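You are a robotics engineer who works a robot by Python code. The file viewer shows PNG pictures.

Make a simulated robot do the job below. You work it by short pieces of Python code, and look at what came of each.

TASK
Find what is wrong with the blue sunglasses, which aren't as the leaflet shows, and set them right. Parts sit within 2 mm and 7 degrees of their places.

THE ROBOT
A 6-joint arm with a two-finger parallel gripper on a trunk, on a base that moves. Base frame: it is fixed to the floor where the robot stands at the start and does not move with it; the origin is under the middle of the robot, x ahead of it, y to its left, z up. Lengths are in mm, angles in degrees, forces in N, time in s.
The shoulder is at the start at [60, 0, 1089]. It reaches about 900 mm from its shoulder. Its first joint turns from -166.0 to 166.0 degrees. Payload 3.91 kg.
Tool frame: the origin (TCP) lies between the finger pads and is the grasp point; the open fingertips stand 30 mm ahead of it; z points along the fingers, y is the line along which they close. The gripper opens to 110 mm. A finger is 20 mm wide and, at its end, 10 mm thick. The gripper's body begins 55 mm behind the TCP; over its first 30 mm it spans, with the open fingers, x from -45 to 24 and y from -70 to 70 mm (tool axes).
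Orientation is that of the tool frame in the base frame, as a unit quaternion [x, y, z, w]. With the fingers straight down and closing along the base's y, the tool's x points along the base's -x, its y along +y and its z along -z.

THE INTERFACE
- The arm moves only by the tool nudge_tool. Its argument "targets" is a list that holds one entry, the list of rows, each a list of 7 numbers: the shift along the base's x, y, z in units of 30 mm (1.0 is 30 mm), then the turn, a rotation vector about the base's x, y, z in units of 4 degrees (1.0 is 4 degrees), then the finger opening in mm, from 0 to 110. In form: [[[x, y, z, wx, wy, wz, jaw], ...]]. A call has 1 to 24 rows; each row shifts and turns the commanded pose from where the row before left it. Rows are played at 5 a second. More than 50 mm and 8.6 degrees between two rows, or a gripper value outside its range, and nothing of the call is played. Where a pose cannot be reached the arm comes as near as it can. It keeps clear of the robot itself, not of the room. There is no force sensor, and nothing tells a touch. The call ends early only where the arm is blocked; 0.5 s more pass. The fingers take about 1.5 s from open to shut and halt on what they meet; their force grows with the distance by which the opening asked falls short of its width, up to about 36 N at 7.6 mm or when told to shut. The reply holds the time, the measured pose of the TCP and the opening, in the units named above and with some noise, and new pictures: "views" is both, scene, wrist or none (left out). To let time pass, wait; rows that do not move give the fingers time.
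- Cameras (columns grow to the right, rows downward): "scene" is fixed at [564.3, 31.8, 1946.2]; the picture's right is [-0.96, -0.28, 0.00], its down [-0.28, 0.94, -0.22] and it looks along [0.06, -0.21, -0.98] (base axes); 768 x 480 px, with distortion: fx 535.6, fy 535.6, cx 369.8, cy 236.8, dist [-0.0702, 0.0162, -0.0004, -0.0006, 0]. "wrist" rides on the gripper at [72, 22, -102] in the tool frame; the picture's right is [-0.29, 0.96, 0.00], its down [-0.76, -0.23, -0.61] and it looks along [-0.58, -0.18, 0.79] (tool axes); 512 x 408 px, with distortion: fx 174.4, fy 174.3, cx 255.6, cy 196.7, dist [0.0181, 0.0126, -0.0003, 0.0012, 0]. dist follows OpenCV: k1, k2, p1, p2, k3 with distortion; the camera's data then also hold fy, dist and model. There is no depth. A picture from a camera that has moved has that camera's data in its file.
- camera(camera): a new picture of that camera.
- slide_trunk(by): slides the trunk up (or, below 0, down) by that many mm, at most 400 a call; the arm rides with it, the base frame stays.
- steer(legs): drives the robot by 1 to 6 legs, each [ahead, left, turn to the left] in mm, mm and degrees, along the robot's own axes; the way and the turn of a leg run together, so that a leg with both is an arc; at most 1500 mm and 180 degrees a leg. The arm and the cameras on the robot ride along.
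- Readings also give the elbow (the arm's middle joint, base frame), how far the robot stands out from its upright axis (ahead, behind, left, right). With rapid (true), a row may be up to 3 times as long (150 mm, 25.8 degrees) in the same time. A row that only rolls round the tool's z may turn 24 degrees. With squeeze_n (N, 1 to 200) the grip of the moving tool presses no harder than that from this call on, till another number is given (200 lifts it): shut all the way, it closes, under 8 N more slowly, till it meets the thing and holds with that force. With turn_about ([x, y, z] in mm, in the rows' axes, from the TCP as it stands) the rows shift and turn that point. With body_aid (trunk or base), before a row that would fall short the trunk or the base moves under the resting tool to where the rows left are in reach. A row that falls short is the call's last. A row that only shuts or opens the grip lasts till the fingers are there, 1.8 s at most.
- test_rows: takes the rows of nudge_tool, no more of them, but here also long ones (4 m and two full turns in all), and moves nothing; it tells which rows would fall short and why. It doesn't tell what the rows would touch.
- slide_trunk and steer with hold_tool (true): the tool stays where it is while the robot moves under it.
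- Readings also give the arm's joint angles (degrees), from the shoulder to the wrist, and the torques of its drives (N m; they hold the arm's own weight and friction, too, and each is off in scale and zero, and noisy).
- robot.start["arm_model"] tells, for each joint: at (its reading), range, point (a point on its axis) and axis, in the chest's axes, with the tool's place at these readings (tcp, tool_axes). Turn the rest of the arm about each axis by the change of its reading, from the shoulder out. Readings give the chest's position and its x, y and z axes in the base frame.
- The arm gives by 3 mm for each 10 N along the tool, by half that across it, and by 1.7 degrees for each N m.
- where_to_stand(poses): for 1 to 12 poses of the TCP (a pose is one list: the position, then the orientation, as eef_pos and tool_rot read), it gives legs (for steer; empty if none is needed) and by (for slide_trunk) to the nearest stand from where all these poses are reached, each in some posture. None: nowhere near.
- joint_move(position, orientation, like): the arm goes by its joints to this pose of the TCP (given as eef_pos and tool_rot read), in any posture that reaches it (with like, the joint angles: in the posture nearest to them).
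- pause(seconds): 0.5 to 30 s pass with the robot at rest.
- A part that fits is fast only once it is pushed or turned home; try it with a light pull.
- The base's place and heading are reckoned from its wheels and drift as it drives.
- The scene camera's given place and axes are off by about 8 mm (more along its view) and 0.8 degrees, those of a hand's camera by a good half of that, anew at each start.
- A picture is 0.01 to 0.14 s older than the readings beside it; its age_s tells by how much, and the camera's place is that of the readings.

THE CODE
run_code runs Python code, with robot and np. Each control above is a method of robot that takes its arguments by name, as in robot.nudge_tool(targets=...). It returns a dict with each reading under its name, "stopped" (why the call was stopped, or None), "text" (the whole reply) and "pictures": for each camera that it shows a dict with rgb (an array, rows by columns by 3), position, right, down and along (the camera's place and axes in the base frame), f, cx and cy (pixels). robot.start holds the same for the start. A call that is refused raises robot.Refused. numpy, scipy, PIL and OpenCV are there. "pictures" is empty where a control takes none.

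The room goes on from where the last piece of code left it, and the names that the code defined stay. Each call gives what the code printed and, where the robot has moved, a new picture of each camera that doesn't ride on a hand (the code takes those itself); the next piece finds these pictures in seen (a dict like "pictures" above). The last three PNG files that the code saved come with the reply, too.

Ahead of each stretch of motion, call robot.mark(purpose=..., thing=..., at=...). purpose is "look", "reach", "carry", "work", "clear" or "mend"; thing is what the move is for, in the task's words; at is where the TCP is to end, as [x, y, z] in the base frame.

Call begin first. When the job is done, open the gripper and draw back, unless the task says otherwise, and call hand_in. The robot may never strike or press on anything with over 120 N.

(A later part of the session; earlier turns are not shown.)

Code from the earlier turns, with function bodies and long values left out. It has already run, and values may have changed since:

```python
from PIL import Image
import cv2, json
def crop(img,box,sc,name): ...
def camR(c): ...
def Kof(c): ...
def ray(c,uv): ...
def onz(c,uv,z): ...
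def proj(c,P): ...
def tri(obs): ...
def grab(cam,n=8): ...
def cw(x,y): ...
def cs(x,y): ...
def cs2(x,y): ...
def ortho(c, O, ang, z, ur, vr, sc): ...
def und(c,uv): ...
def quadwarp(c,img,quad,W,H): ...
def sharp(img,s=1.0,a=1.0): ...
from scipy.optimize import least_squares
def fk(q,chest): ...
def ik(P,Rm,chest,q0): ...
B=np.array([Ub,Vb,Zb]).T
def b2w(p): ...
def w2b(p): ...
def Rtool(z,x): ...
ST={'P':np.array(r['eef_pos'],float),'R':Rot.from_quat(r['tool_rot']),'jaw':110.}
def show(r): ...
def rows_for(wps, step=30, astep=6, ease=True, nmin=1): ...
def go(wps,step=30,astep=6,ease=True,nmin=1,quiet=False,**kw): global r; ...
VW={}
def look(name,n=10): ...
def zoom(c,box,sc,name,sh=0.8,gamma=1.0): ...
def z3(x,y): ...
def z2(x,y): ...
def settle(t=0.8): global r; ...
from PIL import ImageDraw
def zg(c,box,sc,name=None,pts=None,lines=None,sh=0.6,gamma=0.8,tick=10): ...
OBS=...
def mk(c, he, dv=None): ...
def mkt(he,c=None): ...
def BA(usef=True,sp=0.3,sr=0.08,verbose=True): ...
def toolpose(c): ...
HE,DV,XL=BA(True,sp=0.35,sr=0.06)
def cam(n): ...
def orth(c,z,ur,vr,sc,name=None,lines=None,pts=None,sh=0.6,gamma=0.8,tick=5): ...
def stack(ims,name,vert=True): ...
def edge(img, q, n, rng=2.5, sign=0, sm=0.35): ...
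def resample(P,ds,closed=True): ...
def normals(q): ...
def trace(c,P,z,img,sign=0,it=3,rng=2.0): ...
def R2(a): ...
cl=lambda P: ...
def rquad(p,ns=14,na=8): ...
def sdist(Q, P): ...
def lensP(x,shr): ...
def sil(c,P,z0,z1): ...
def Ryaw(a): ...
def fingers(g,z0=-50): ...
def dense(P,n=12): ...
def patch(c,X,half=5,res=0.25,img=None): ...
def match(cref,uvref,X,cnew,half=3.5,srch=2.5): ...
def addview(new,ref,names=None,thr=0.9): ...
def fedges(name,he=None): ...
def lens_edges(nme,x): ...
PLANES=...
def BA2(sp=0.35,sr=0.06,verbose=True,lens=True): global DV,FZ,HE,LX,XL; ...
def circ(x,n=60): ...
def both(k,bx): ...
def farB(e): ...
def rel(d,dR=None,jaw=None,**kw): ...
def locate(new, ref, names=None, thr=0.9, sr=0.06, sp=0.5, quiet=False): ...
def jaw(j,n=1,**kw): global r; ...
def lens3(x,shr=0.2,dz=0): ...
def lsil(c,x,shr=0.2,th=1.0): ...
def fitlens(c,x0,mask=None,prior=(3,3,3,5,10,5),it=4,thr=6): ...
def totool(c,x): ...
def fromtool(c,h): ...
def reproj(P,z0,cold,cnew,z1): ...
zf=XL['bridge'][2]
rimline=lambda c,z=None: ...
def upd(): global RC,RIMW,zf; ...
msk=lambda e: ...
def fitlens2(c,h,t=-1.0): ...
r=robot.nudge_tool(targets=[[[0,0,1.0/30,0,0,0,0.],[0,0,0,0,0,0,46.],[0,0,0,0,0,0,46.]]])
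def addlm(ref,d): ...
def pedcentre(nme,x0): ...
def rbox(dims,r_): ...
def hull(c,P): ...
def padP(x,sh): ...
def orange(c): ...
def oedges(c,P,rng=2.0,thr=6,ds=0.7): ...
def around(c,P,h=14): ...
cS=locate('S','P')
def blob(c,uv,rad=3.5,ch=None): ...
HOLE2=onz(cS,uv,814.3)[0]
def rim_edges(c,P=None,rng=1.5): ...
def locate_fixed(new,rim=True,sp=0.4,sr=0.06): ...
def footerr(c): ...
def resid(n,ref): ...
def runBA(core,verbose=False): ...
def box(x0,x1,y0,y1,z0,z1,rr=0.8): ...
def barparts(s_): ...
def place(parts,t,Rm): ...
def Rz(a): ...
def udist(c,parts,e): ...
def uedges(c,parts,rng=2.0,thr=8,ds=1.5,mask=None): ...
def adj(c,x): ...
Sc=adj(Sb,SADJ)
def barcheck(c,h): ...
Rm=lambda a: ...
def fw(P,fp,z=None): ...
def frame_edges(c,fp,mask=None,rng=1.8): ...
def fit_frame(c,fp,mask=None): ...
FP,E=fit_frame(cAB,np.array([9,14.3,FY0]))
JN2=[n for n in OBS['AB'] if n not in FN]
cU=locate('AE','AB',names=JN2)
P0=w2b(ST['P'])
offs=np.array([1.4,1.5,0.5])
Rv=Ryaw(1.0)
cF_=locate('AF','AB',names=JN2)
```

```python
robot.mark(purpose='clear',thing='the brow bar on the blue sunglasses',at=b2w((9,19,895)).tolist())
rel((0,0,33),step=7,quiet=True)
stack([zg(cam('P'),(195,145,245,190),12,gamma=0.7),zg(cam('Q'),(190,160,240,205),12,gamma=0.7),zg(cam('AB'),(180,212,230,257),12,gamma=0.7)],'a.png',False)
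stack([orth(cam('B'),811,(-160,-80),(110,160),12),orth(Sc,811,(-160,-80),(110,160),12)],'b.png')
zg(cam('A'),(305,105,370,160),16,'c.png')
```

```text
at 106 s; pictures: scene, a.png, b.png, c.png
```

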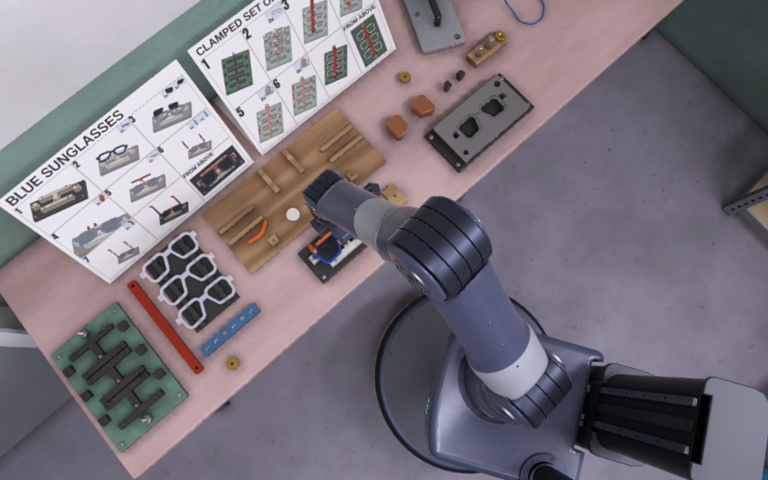

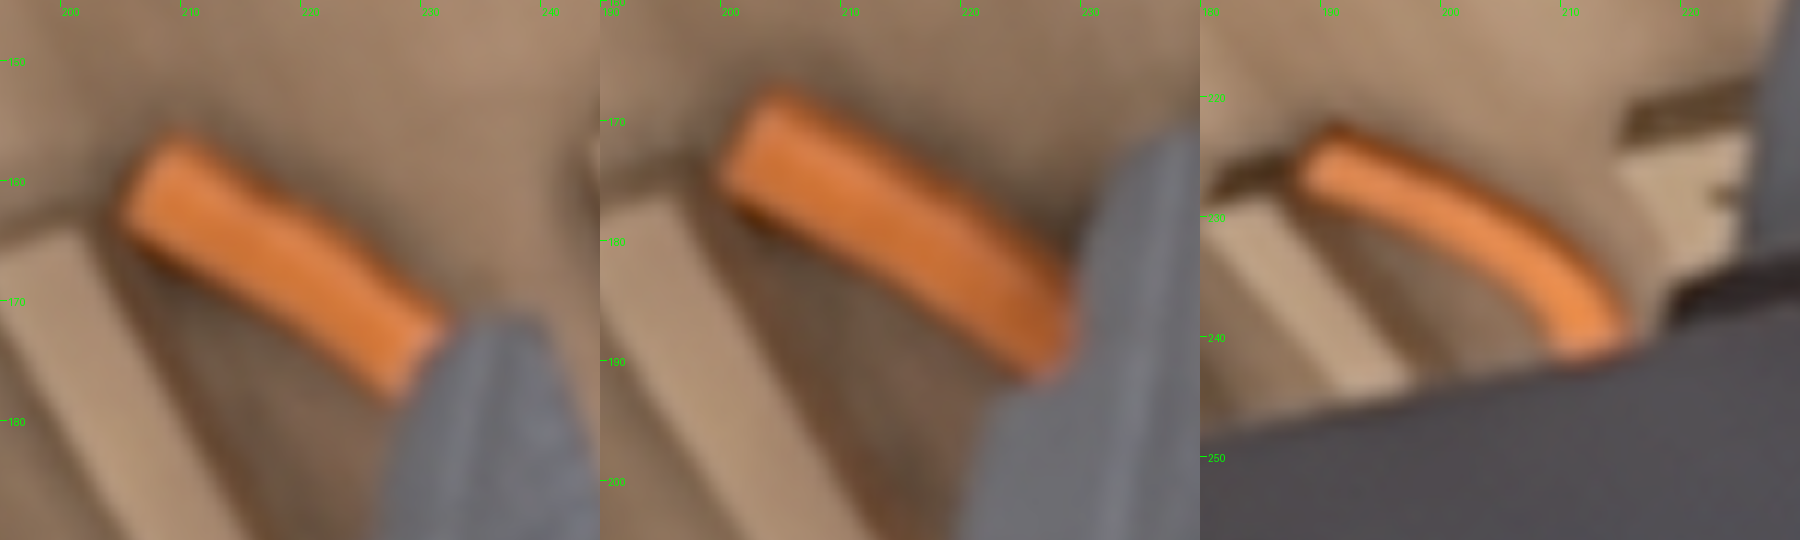

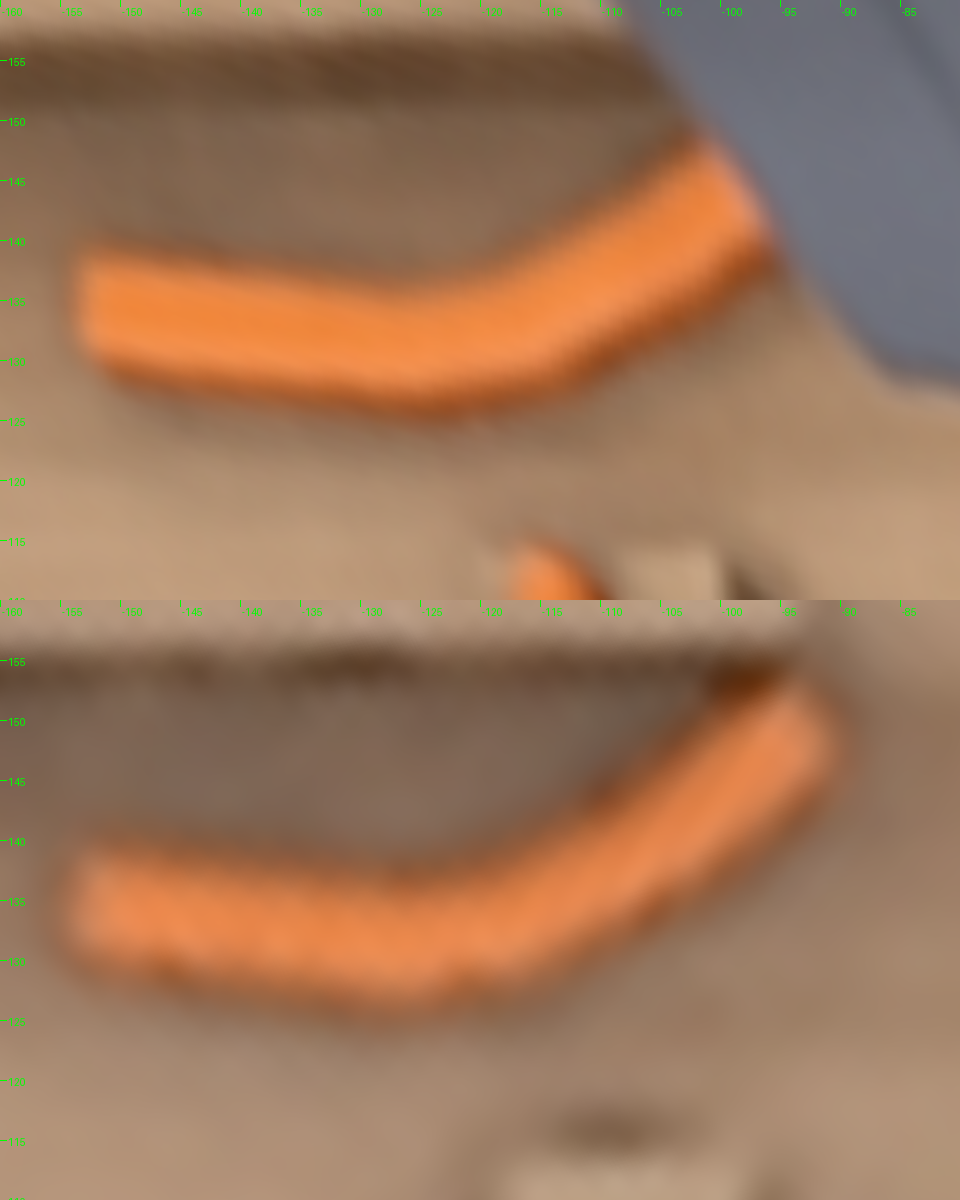

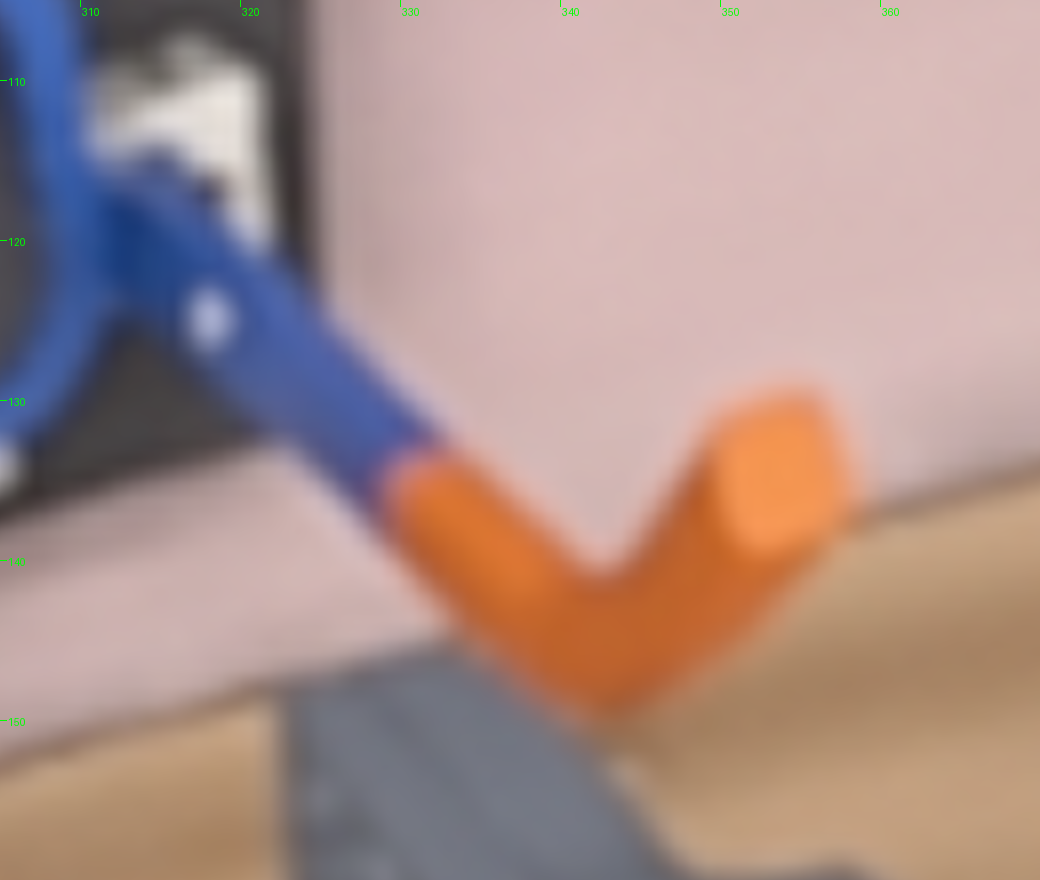

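```python
def Rpick(yaw,tilt=45):
    t=np.radians(tilt); z=np.array([-np.sin(t),0,-np.cos(t)]); x=np.array([np.cos(t),0,-np.sin(t)])
    return Rz(yaw)@np.array([x,np.cross(z,x),z]).T
Rk=Rpick(-6.7)
chest=np.array(r['chest position'])
print(ik(b2w((-120,130,835)),B@Rk,chest,r['joint angles']))
Rfin=Rz(1.0)@np.array([[0,0,1],[0,-1,0],[1,0,0.]])@Rpick(0); print(Rfin.round(2))
print(ik(b2w((105,10,975)),B@Rfin,chest,[50,45,0,80,40,70,40]))
robot.mark(purpose='reach',thing='the loose temple tip',at=b2w((-122,130,836)).tolist())
go([((9,80,900),Ryaw(0),8),((12,112,897),B@Rpick(-3,20),14),((5,122,895),B@Rk,20)],step=20,astep=6,quiet=True); settle(0.6)
c=look('AH',16); cAH=cam('AH')
zoom(c,(0,0,512,300),3,'c.png')
```

```text
(array([  29.8,   69.5,    0. ,   67.2,   60. ,   53.7, -122.8]), np.float64(0.0))
[[-0.71 -0.02 -0.71]
 [-0.01  1.   -0.01]
 [ 0.71  0.   -0.71]]
(array([57.1, 46.9,  0. , 83.2, 40.7, 77.3, 44.8]), np.float64(0.0))
t 110.6 bench [  5.9 122.7 897.1] x [ 0.704 -0.084 -0.705] z [-0.701  0.078 -0.709] grip 19.9 stopped None
  q [43.4, 62.3, 0.0, 68.6, 50.9, 64.9, -123.5] tau [-0.17, -16.48, -0.03, -3.58, 0.59, 0.71, 0.0] chest [245.4, 0.3, 1088.9]
  err [0.86 0.66 2.1 ] [-0.24 -0.16  0.11]
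at 111 s; pictures: scene, c.png
```

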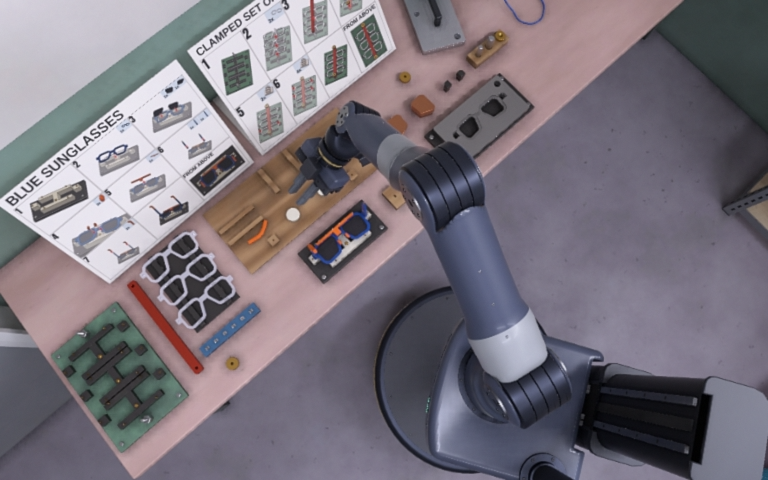

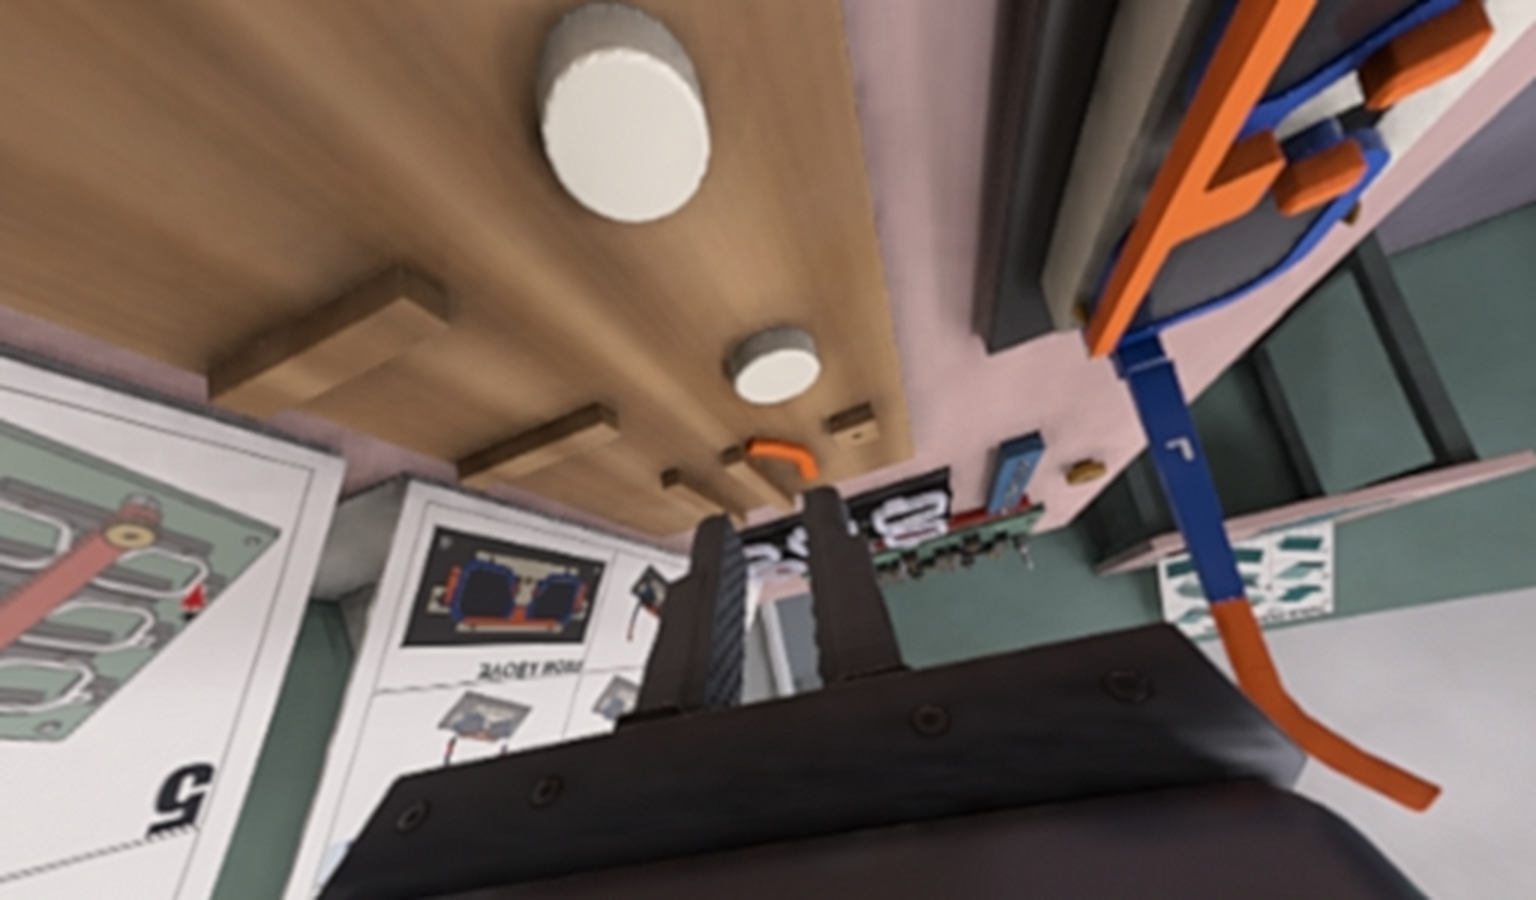

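```python
OBS['AH']={'ped':pedcentre('AH',np.r_[XL['ped'],15.19]),'pedR':pedcentre('AH',np.r_[XL['pedR'],15.19])}
cAH=locate_fixed('AH',rim=False)
bp=place(barparts([103.3,4.6,8,15.4,12.4]),np.array([8.3,15.1+12.4,zf]),Rz(0.6))
stack([zg(cAH,(345,0,500,130),6,gamma=0.6),zg(cAH,(345,0,500,130),6,gamma=0.6,lines=[cl(hull(cAH,p_)) for p_ in bp])],'a.png',False)
def planeview(c,O_,e1,e2,ar,br,sc,gamma=0.7):
    a=np.arange(ar[0],ar[1],1/sc); b=np.arange(br[1],br[0],-1/sc); aa,bb=np.meshgrid(a,b)
    P=np.array(O_)+aa[...,None]*np.array(e1)+bb[...,None]*np.array(e2); q=proj(c,P.reshape(-1,3)).reshape(len(b),len(a),2).astype(np.float32)
    img=(255*(sharp(c['rgb'],1,0.6)/255)**gamma).astype(np.float32); im=Image.fromarray(cv2.remap(img,q[...,0],q[...,1],cv2.INTER_CUBIC).clip(0,255).astype(np.uint8)); d=ImageDraw.Draw(im)
    for u in range(int(np.ceil(ar[0]/5))*5,int(ar[1]),5): X=(u-ar[0])*sc; d.line([(X,0),(X,6)],fill=(0,255,0)); d.text((X+2,6),str(u),fill=(0,255,0))
    for v in range(int(np.ceil(br[0]/5))*5,int(br[1]),5): Y=(br[1]-v)*sc; d.line([(0,Y),(6,Y)],fill=(0,255,0)); d.text((8,Y-4),str(v),fill=(0,255,0))
    return im
stack([planeview(cAH,(-61.5,0,0),(0,1,0),(0,0,1),(-30,30),(905,990),11),zg(cAH,(240,135,285,170),20,gamma=0.7)],'b.png',False)
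```

```text
AH dv [ 2.37  0.76 -0.46  0.01 -0.01  0.    0.  ] TP [  8.33 123.73 895.7 ] {'ped': [0.07, 0.03], 'pedR': [0.04, 0.02]}
at 111 s; pictures: a.png, b.png
```

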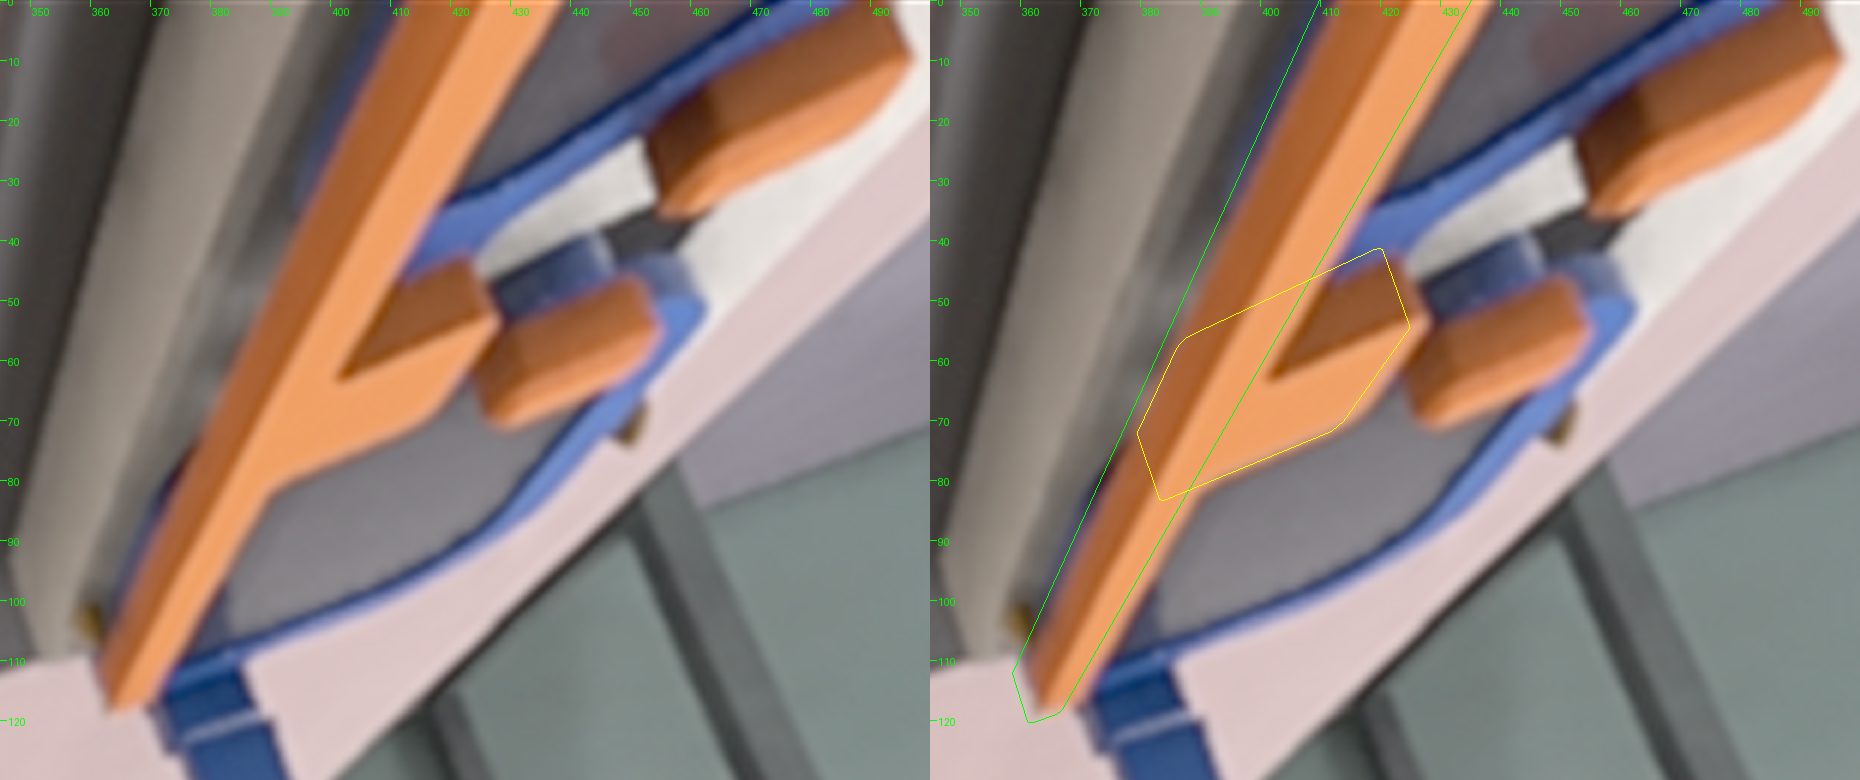

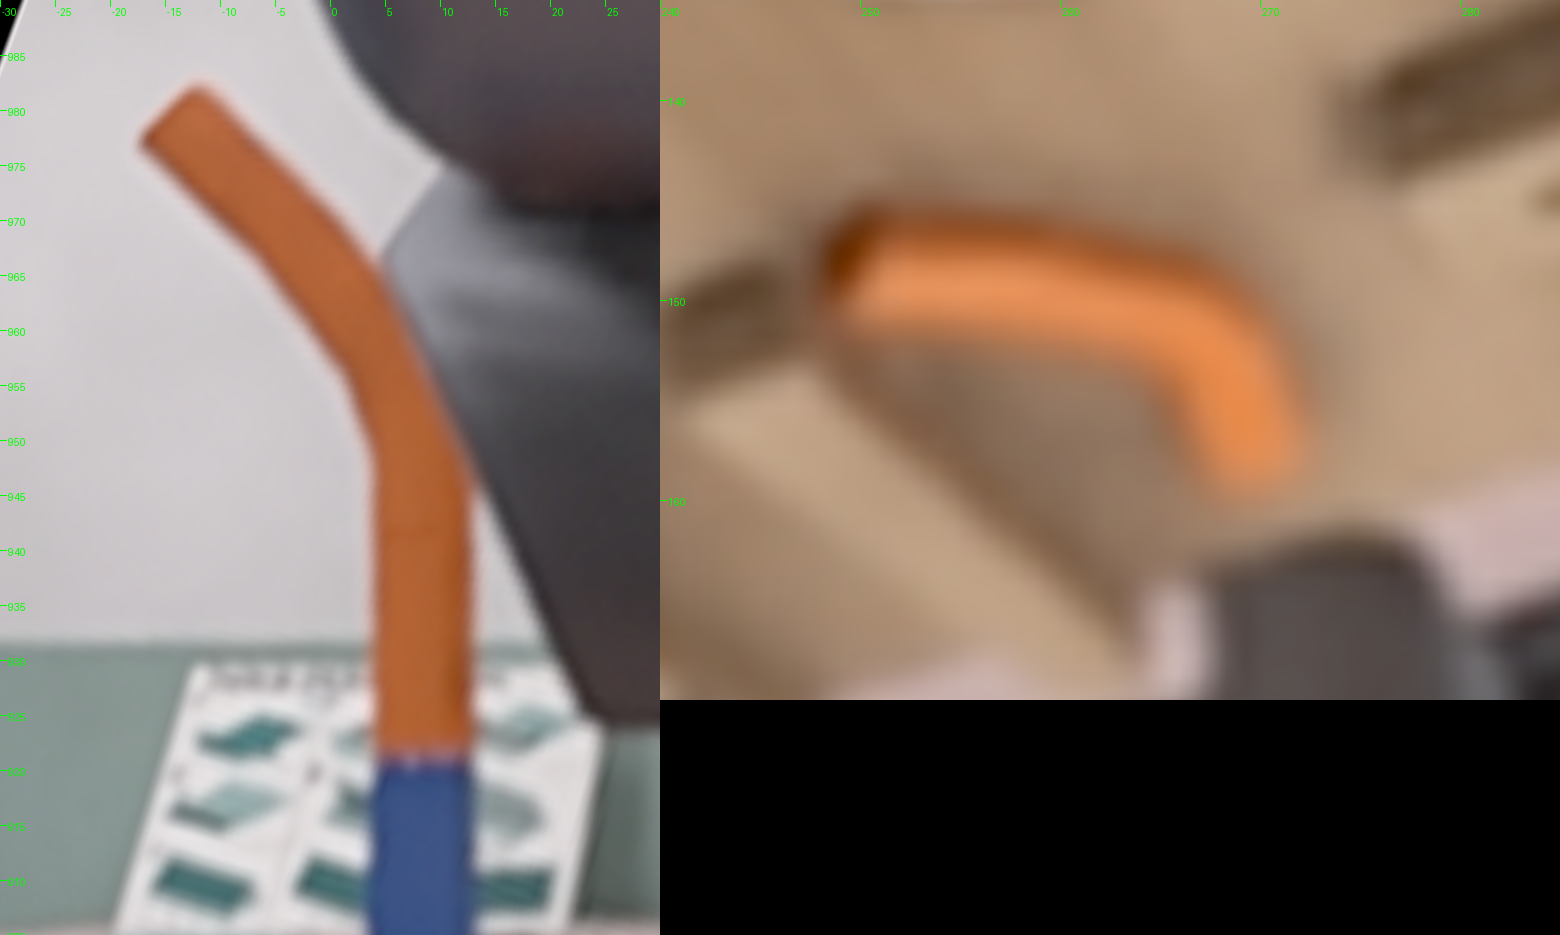

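```python
CORN=np.array([10,0,31.0])
offs=np.array([2.0,1.2,1.0])
Pt=np.array([-136.6,132.3,821])-Rk@CORN; print(Pt)
go([(np.array([-80,130,868])-offs,None,20),(Pt-offs,None,20)],step=20,quiet=True); settle(0.6)
c=look('AI',16); cAI=cam('AI'); print(cAI['TP'])
zoom(c,(0,0,512,300),3,'c.png',gamma=0.8)
zg(cAI,(200,105,330,205),10,'a.png',gamma=0.7)
```

```text
[-121.85216828  130.56752794  849.99137803]
t 113.4 bench [-123.1  131.8  849.6] x [ 0.704 -0.084 -0.705] z [-0.701  0.078 -0.709] grip 19.9 stopped None
  q [29.7, 67.6, 0.0, 67.4, 58.8, 54.4, -120.7] tau [-0.32, -17.09, -0.18, -3.32, 0.56, 0.68, 0.03] chest [245.6, 0.6, 1088.9]
  err [0.79 2.42 0.61] [-0.24 -0.16  0.11]
[-122.91756084  131.61629127  849.49374462]
at 113 s; pictures: scene, c.png, a.png
```

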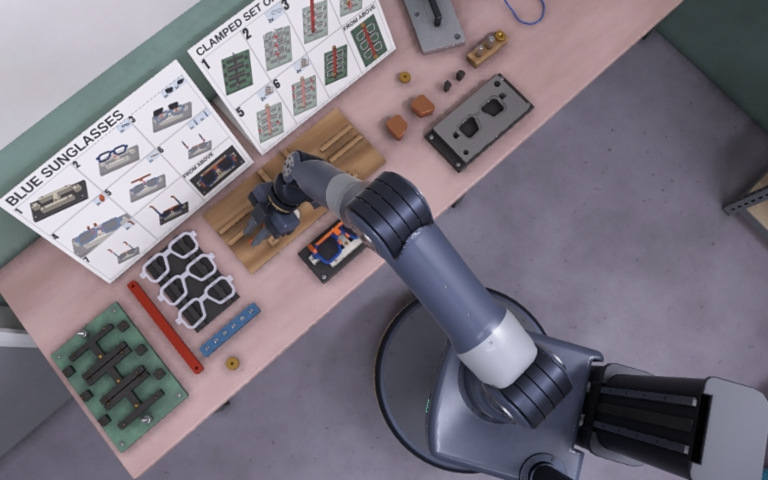

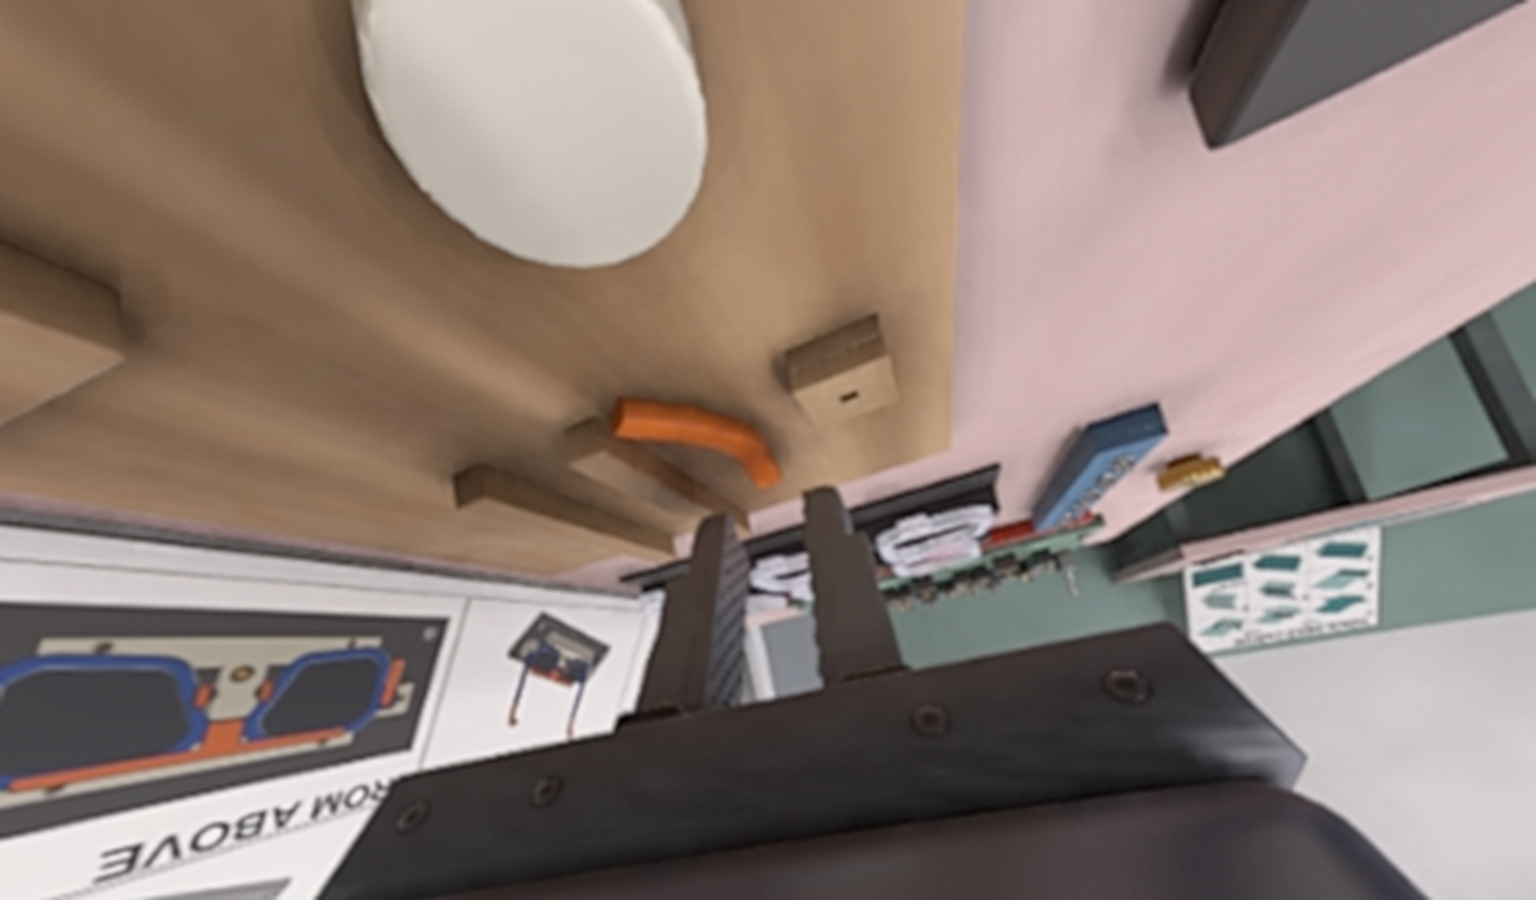

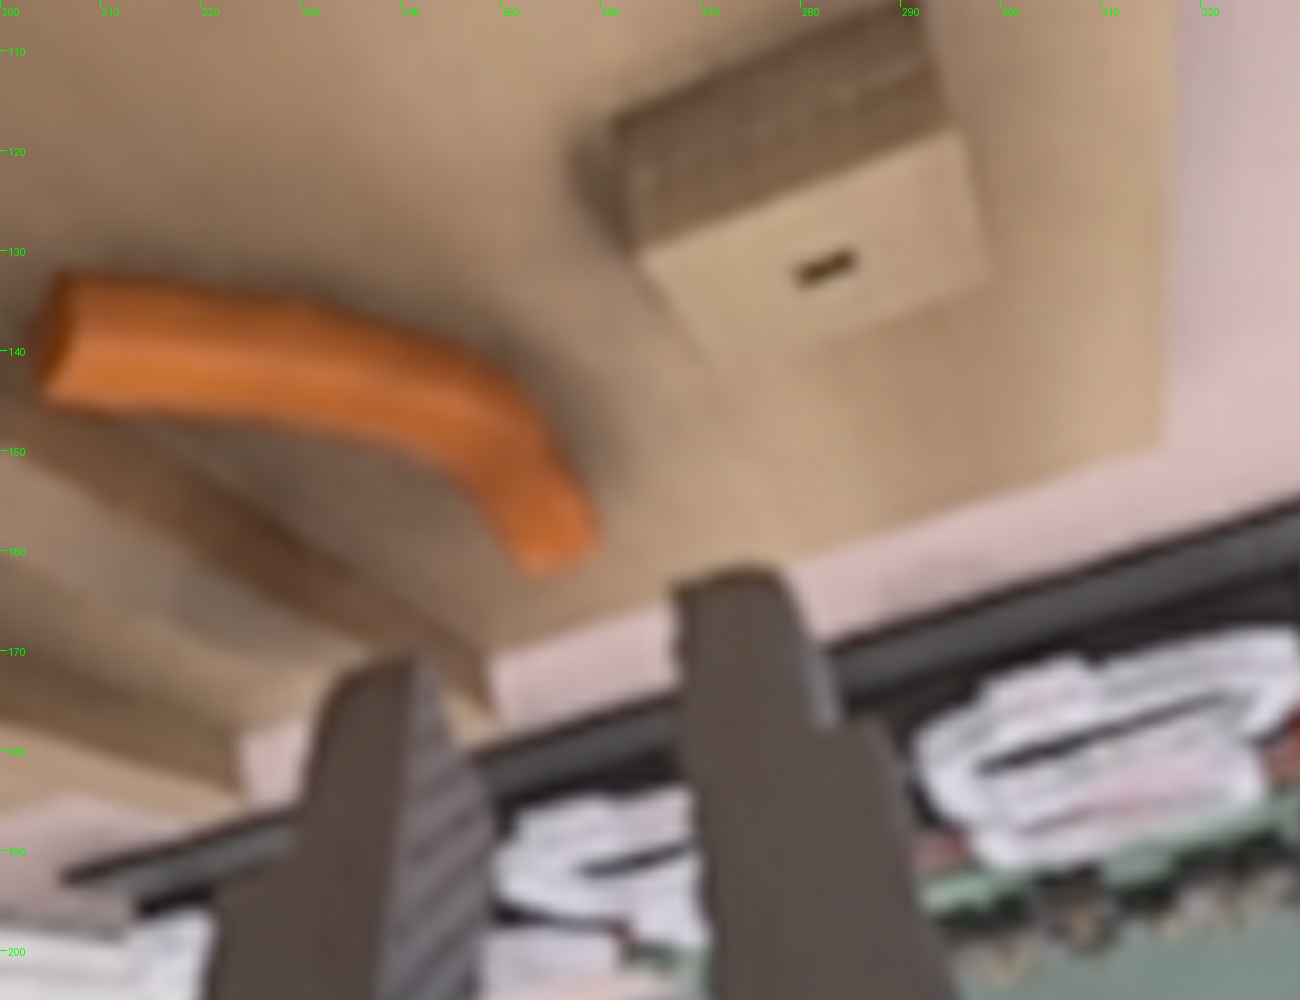

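```python
def pedc2(nme,x0,mask):
    c=cam(nme); x=np.array(x0,float); f_=c['rgb'].astype(float)
    for it in range(3):
        q=proj(c,circ(x)); n=normals(q); n*=np.sign(((q-q.mean(0))*n).sum(1).mean()); k=mask(q)
        off,st=edge(f_[...,2],q[k],n[k],6.0 if it==0 else 1.5,-1); e=(q[k]+off[:,None]*n[k])[st>15]
        o=least_squares(lambda y:sdist(e,proj(c,circ([y[0],y[1],y[2],x[3]]))),x[:3],loss='soft_l1',f_scale=0.2); x[:3]=o.x
    print(x,np.std(o.fun)); return tuple(proj(c,x[:3])[0])
OBS['AI']={'h2F':(296,117.8),'h2B':(264,129.8),'h2hole':tuple(blob(cAI,(282.6,131.7),5)),'plBL':(404.3,49.3),'ped':pedc2('AI',np.r_[XL['ped'],15.19],lambda q:q[:,1]>15)}
OBS['S']={n:v for n,v in OBS['S'].items() if not n.startswith('p_')}; OBS['S']['h2hole']=tuple(blob(cS,(257.3,165.5))); OBS['S']['ped']=pedcentre('S',np.r_[XL['ped'],15.19])
OBS['AH'].update(h2hole=tuple(blob(cAH,z3(857,436),2.5)))
XL['h2hole']=HOLE2.copy(); PLANES[3].append('h2hole')
stack([zg(cAH,(125,80,215,165),7,pts=proj(cAH,[XL['restL'],XL['restR']])),zg(cAH,(270,80,360,165),7,pts=proj(cAH,[XL['plBL'],XL['h2F'],XL['h2B']]))],'a.png',False)
runBA(['A','B','C','D','I','P','T','X','S','AH','AI'])
print({n:XL[n].round(1) for n in ['ped','pedR','h2F','h2hole','hhole','bhFL','bridge','screwR','plBL','pin']})
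```

```text
[-40.32207611 119.7500086  813.18338378  15.19      ] 0.20948280397218347
cost 94.4 he [ 4.38  1.14 -0.18  0.12  0.43 -0.02] sd [0.23 0.2  0.79 0.05 0.07 0.07] fz [-0.74 -0.33  0.85] [0.81 0.15 0.1 ] lens [ 57.65 120.31  -0.26 818.44   3.     0.32] [10. 10. 10. 10.  1. 10.]
B [ 0.06 -0.08  0.05  0.02 -0.02  0.01] [ 26.04  80.11 905.4 ] None
C [-0.51 -0.49  0.32  0.02  0.01  0.02] [ 49.14 119.35 895.31] None
A [ 0.74 -0.07 -0.47 -0.   -0.04  0.01] [  25.86   -8.77 1030.1 ] None
D [-0.16 -0.04 -0.33 -0.03 -0.01  0.04] [ 58.81 119.5  855.  ] None
I [ 0.06 -0.18  0.08  0.01 -0.01 -0.03] [ 45.91   1.82 874.44] None
P [-0.66 -0.16 -0.25 -0.01  0.01 -0.04] [-109.51  102.43  867.14] None
T [-0.15 -0.18 -0.24 -0.01  0.02  0.  ] [ -2.3   -2.94 880.18] None
X [ 0.16  0.55  0.03 -0.01 -0.   -0.01] [173.98  26.1  890.5 ] None
S [-0.16  0.31  0.33 -0.01 -0.   -0.02] [-109.27  102.39  862.1 ] None
AH [ 1.19  0.44 -0.2   0.01 -0.01  0.  ] [  7.15 123.41 895.96] None
AI [ 0.57  0.09  0.5  -0.01 -0.01  0.01] [-122.34  131.7   849.99] None
fing [np.float64(-0.01), np.float64(-0.02), np.float64(-0.1), np.float64(-0.05), np.float64(0.08), np.float64(0.06), np.float64(0.02), np.float64(0.07), np.float64(-0.1), np.float64(-0.02), np.float64(0.0), np.float64(0.01)]
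rim [44.83  1.86  0.75  0.02] 836.8703840195728
{'ped': array([-38.2, 119.4, 815.5]), 'pedR': array([ 51.9, 120. , 815.6]), 'h2F': array([-97.9,  92.1, 815.4]), 'h2hole': array([-108.1,  101.9,  815.5]), 'hhole': array([122.1, 104. , 815.4]), 'bhFL': array([146.5, -23.1, 815.2]), 'bridge': array([  7.9,  14.1, 836.9]), 'screwR': array([ 92.2, -32.5, 815.3]), 'plBL': array([-86.8,  44.1, 810.9]), 'pin': array([ 77.6,   9.4, 939.7])}
at 113 s; pictures: a.png
```

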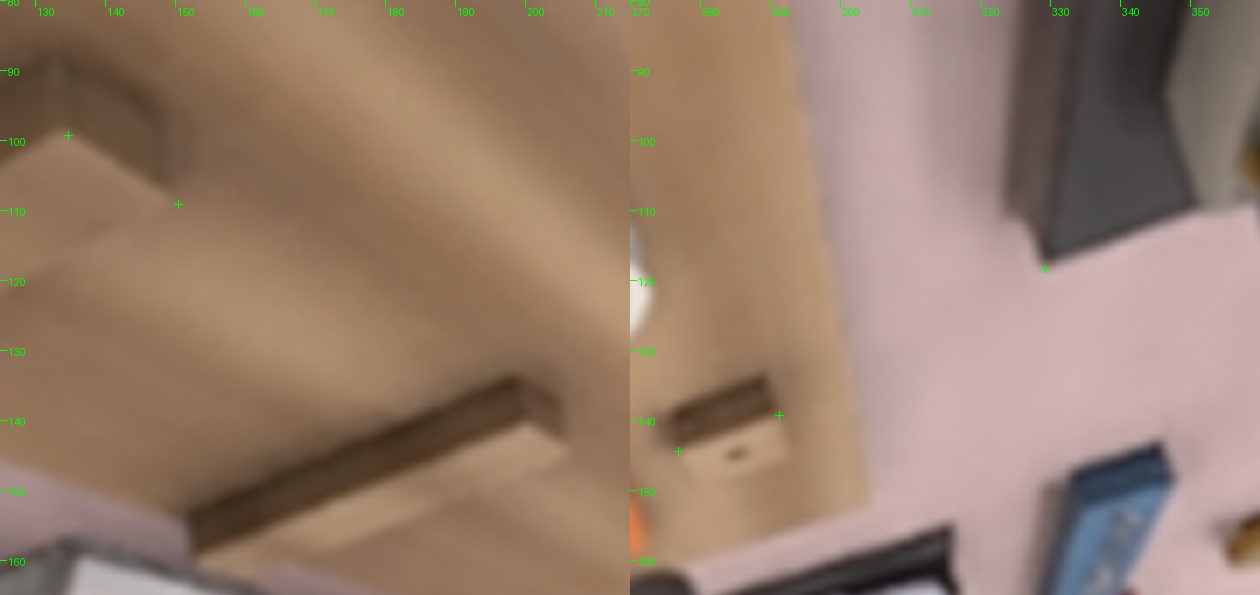

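```python
TIPZ=30.3
def tipparts(s_):
    # local: x along the sleeve from its mouth, y toward the bend, z through the thickness (centre 0)
    W,T,We,rr=s_[:4]; nodes=np.vstack([[0,0],[s_[4],0],np.array(s_[5:11]).reshape(3,2)]); ws=[W,W,W*.7+We*.3,W*.35+We*.65,We]
    a=np.linspace(0,2*np.pi,20,endpoint=False)+np.pi/20; d=np.diff(nodes,axis=0); d/=np.linalg.norm(d,axis=1,keepdims=True); rings=[]
    for i in range(5):
        t=d[0] if i==0 else d[-1] if i==4 else d[i-1]+d[i]; t=t/np.linalg.norm(t); n=np.array([-t[1],t[0]])
        yy=np.sign(np.cos(a))*(ws[i]/2-rr)+rr*np.cos(a); zz=np.sign(np.sin(a))*(T/2-rr)+rr*np.sin(a)
        rings.append(np.c_[nodes[i]+yy[:,None]*n,zz])
    return [np.vstack([rings[i],rings[i+1]]) for i in range(4)]
st_=np.array([8.5,6.5,7.5,1.5,27,36.3,3.2,47,11.5,58.3,22.8]); xt=np.array([-153.5,134,811.,-6.7])
locate('Q','P',names=['ped','plBL','blkBL','blkFL','h2F','h2B']); 
OBS['AB0']={'ped':pedcentre('AB',np.r_[XL['ped'],15.19]),'pedR':pedcentre('AB',np.r_[XL['pedR'],15.19])}
CC={k:cam(k) for k in ['B','P','AH','AI']}; CC['S']=Sc=None; CC.pop('S')
MT={'B':lambda q:q[:,0]>372,'P':lambda q:q[:,0]+0.6*(q[:,1]-172)<228}
Rinst=np.array([[0,0,1],[0,-1,0],[1,0,0.]]); xi=np.array([-61.5,8.5,922.])
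for it in range(4):
    Et={k:uedges(CC[k],place(tipparts(st_),xt[:3],Rz(xt[3])),3.0 if it==0 else 1.5,thr=5,ds=1.2,mask=MT.get(k)) for k in CC}
    Ei=uedges(CC['AH'],place(tipparts(st_),xi,Rinst),3.0 if it==0 else 1.5,thr=5,ds=2)
    def g(x):
        pr=tipparts(x[7:]); return np.concatenate([udist(CC[k],place(pr,x[:3],Rz(x[3])),e) for k,e in Et.items()]+[0.7*udist(CC['AH'],place(pr,x[4:7],Rinst),Ei),[(x[4]+61.5)*0.5,(x[10]-1.5)*0.5]])
    o=least_squares(g,np.r_[xt,xi,st_],loss='soft_l1',f_scale=0.2,max_nfev=15); xt,xi,st_=o.x[:4],o.x[4:7],o.x[7:]
print(xt.round(2),xi.round(2),st_.round(2),np.std(o.fun))
pp=place(tipparts(st_),xt[:3],Rz(xt[3]))
stack([zg(CC[k],bx,sc_,lines=[cl(hull(CC[k],p_)) for p_ in pp],gamma=0.7) for k,bx,sc_ in [('B',(360,135,430,178),11),('AI',(198,125,268,168),11)]],'a.png',False)
print('floor from holder',onz(cam('AI'),[(261,117)],0)[0]*0, [np.round(tri([(cam('AI'),np.array(a)),(cam('AH'),np.array(b))])[0],1) for a,b in [((291.8,104.8),(289.3,133.3))]])
for z in (806,807,808): print(z,proj(cam('AI'),[np.r_[XL['h2F'][:2],z],np.r_[XL['h2B'][:2],z]]).round(1).tolist())
```

```text
Q n 3 rms 0.08 dv [-0.2  -0.04  0.2  -0.01 -0.   -0.  ] TP [-108.31  101.8   846.48] cmd [-109.22  101.14  845.67] x [1.     0.0019 0.001 ] z [ 0.001  -0.0036 -1.    ]
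[-153.09  135.13  808.84   -6.32] [-61.47   8.12 922.1 ] [ 7.79  6.15  7.57  1.99 25.27 34.36  2.32 46.2  10.53 57.58 21.95] 0.2708664116354757
floor from holder [-0.  0.  0.] [array([-101.1,   92.5,  804.7])]
806 [[292.2, 103.2], [260.7, 116.5]]
807 [[292.6, 104.7], [261.1, 118.0]]
808 [[293.0, 106.2], [261.4, 119.4]]
at 113 s; pictures: a.png
```

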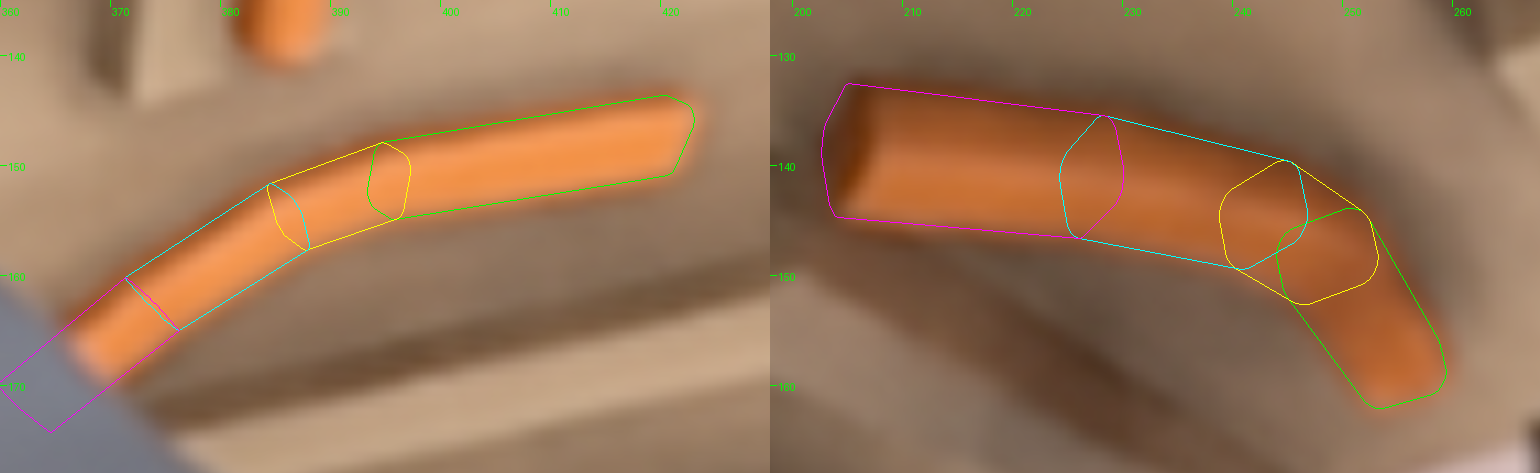

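```python
cAI=cam('AI'); CORN=np.array([10,0,TIPZ])
corner=lambda c:c['TP']+c['TR']@CORN
print(corner(cAI), np.degrees(np.arctan2(cAI['TR'][0,1],-cAI['TR'][1,1])))
ct_=np.r_[xt[:2]+16*np.array([np.cos(np.radians(xt[3])),np.sin(np.radians(xt[3]))]),806.9]; print(ct_)
rel(ct_-corner(cAI),(0,0,0.3),jaw=17,step=3.5,quiet=True); settle(0.5)
c=look('AJ',12); cAJ=cam('AJ')
OBS['AJ']={'h2hole':tuple(blob(cAJ,proj(cAJ,XL['h2hole'])[0],5))}
zg(cAJ,(130,20,450,220),4.5,'a.png',gamma=0.7,pts=proj(cAJ,[XL[n] for n in ['h2F','h2B','h2hole','plBL']]),lines=[cl(hull(cAJ,p_)) for p_ in pp])
```

```text
[-136.51603554  133.22743949  821.44267634] -6.6005938107928745
[-137.18653642  133.36456588  806.9       ]
t 115.5 bench [-123.9  131.5  836.6] x [ 0.704 -0.082 -0.706] z [-0.701  0.078 -0.708] grip 17.2 stopped None
  q [29.6, 69.5, 0.0, 66.6, 59.8, 53.8, -122.0] tau [-0.22, -17.16, -0.19, -3.18, 0.57, 0.69, 0.03] chest [245.6, 0.6, 1088.9]
  err [0.59 1.97 2.15] [-0.15 -0.09 -0.11]
at 116 s; pictures: scene, a.png
```

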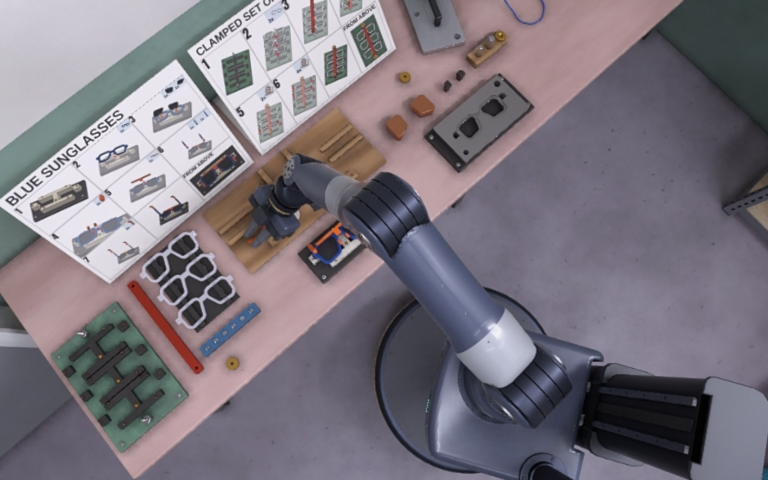

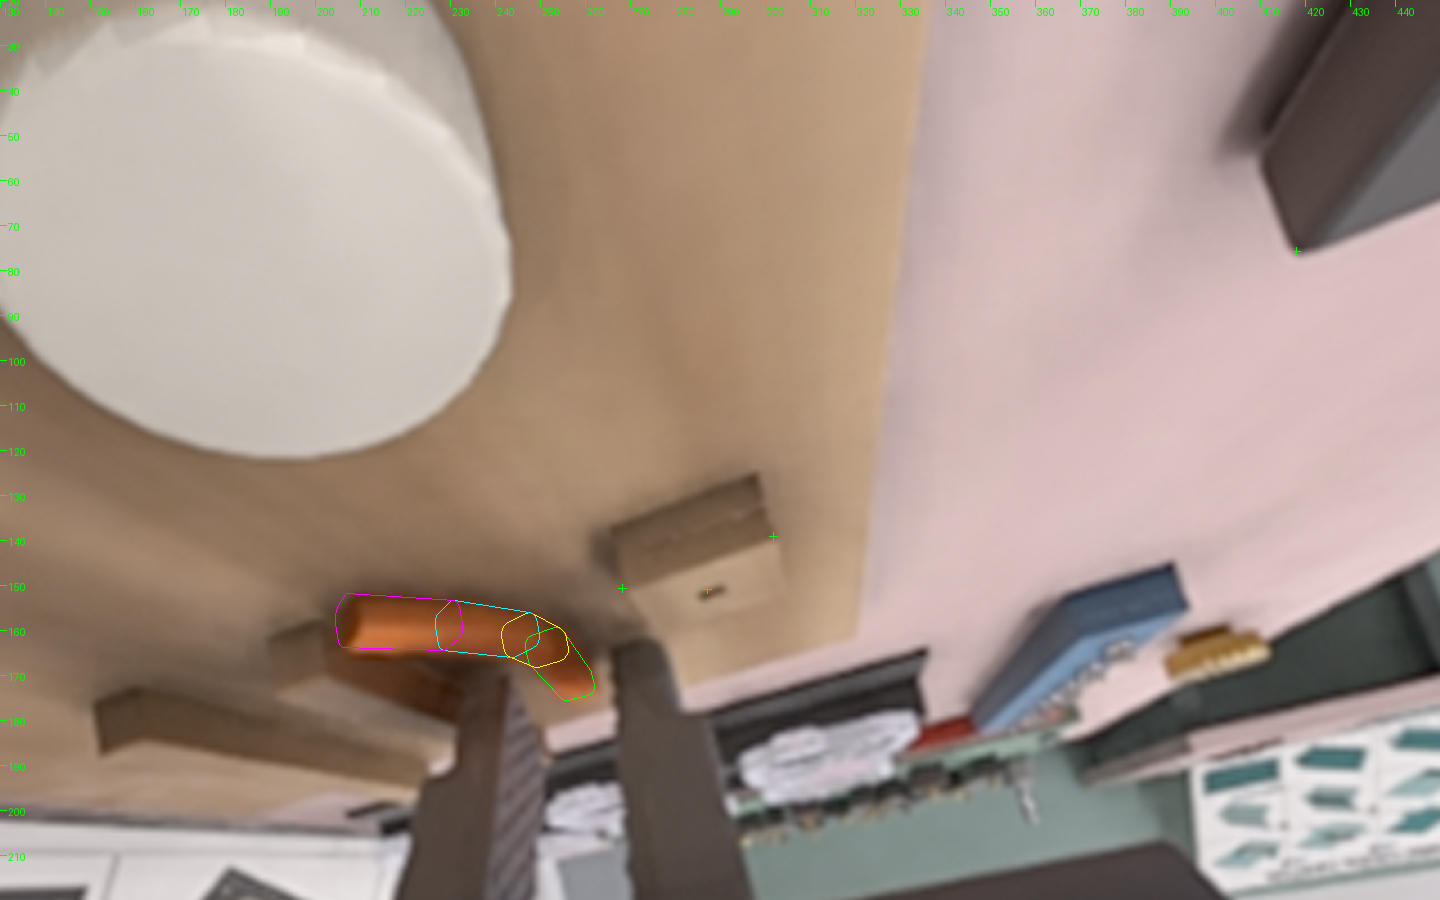

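```python
def pedfit(nme):
    c=cam(nme); x=np.r_[XL['ped'],15.19]; f_=c['rgb'].astype(float)
    q=proj(c,circ(x)); n=normals(q); n*=np.sign(((q-q.mean(0))*n).sum(1).mean()); k=q[:,1]>70
    off,st=edge(f_[...,2],q[k],n[k],6.0,-1); return (q[k]+off[:,None]*n[k])[st>15]
def locate_low(new,ref='AI'):
    DV.pop(new,None); c=cam(new); e=pedfit(new); eref=pedfit(ref)
    xr=least_squares(lambda y:sdist(eref,proj(cam(ref),circ([y[0],y[1],XL['ped'][2],15.19]))),XL['ped'][:2],loss='soft_l1',f_scale=0.2).x
    ob={'h2hole':blob(c,proj(c,XL['h2hole'])[0]+[0.5,0.5],5)}
    et=uedges(c,pp,2.0,thr=5,ds=1.5,mask=lambda q:q[:,0]<240) if ref=='AI' and new=='AJ' else None
    def f(x):
        c=mk(VW[new],HE,x); res=[(proj(c,XL['h2hole'])[0]-ob['h2hole'])/0.15,sdist(e,proj(c,circ(np.r_[xr,XL['ped'][2],15.19])))/0.6,x/np.array([0.6]*3+[0.06]*3)]
        if et is not None: res.append(udist(c,pp,et)/0.8)
        return np.concatenate(res)
    o=least_squares(f,np.zeros(6),loss='soft_l1'); DV[new]=o.x; c=cam(new); print(new,o.x.round(2),'TP',c['TP'].round(2),'corner',corner(c).round(2),'plBL',proj(c,XL['plBL']).round(1)); return c
cAJ=locate_low('AJ')
print('sleeve in tool',cAJ['TR'].T@(np.r_[ct_[:2],xt[2]]-cAJ['TP']))
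```

```text
AJ [ 0.9  -0.08 -0.03 -0.02 -0.11 -0.08] TP [-123.22  131.62  835.74] corner [-137.4   133.21  807.2 ] plBL [[416.4  77.5]]
sleeve in tool [ 8.98054768 -0.17245876 28.99413572]
at 116 s; pictures: none, as the robot has not moved
```

```python
rel((0,0,-1.0),quiet=True); settle(0.5)
look('AK',12); cAK=locate_low('AK')
```

```text
t 116.6 bench [-122.9  132.3  835.1] x [ 0.704 -0.082 -0.706] z [-0.701  0.078 -0.708] grip 17.2 stopped None
  q [29.6, 69.7, 0.0, 66.6, 59.8, 53.8, -122.2] tau [-0.05, -17.17, -0.07, -3.33, 0.52, 0.69, 0.01] chest [245.6, 0.6, 1088.9]
  err [1.59 2.83 1.65] [-0.15 -0.09 -0.11]
AK [ 1.22 -0.51  0.4  -0.   -0.06 -0.05] TP [-122.76  131.51  834.59] corner [-136.98  133.06  806.07] plBL [[416.2  81. ]]
at 117 s; pictures: scene
```

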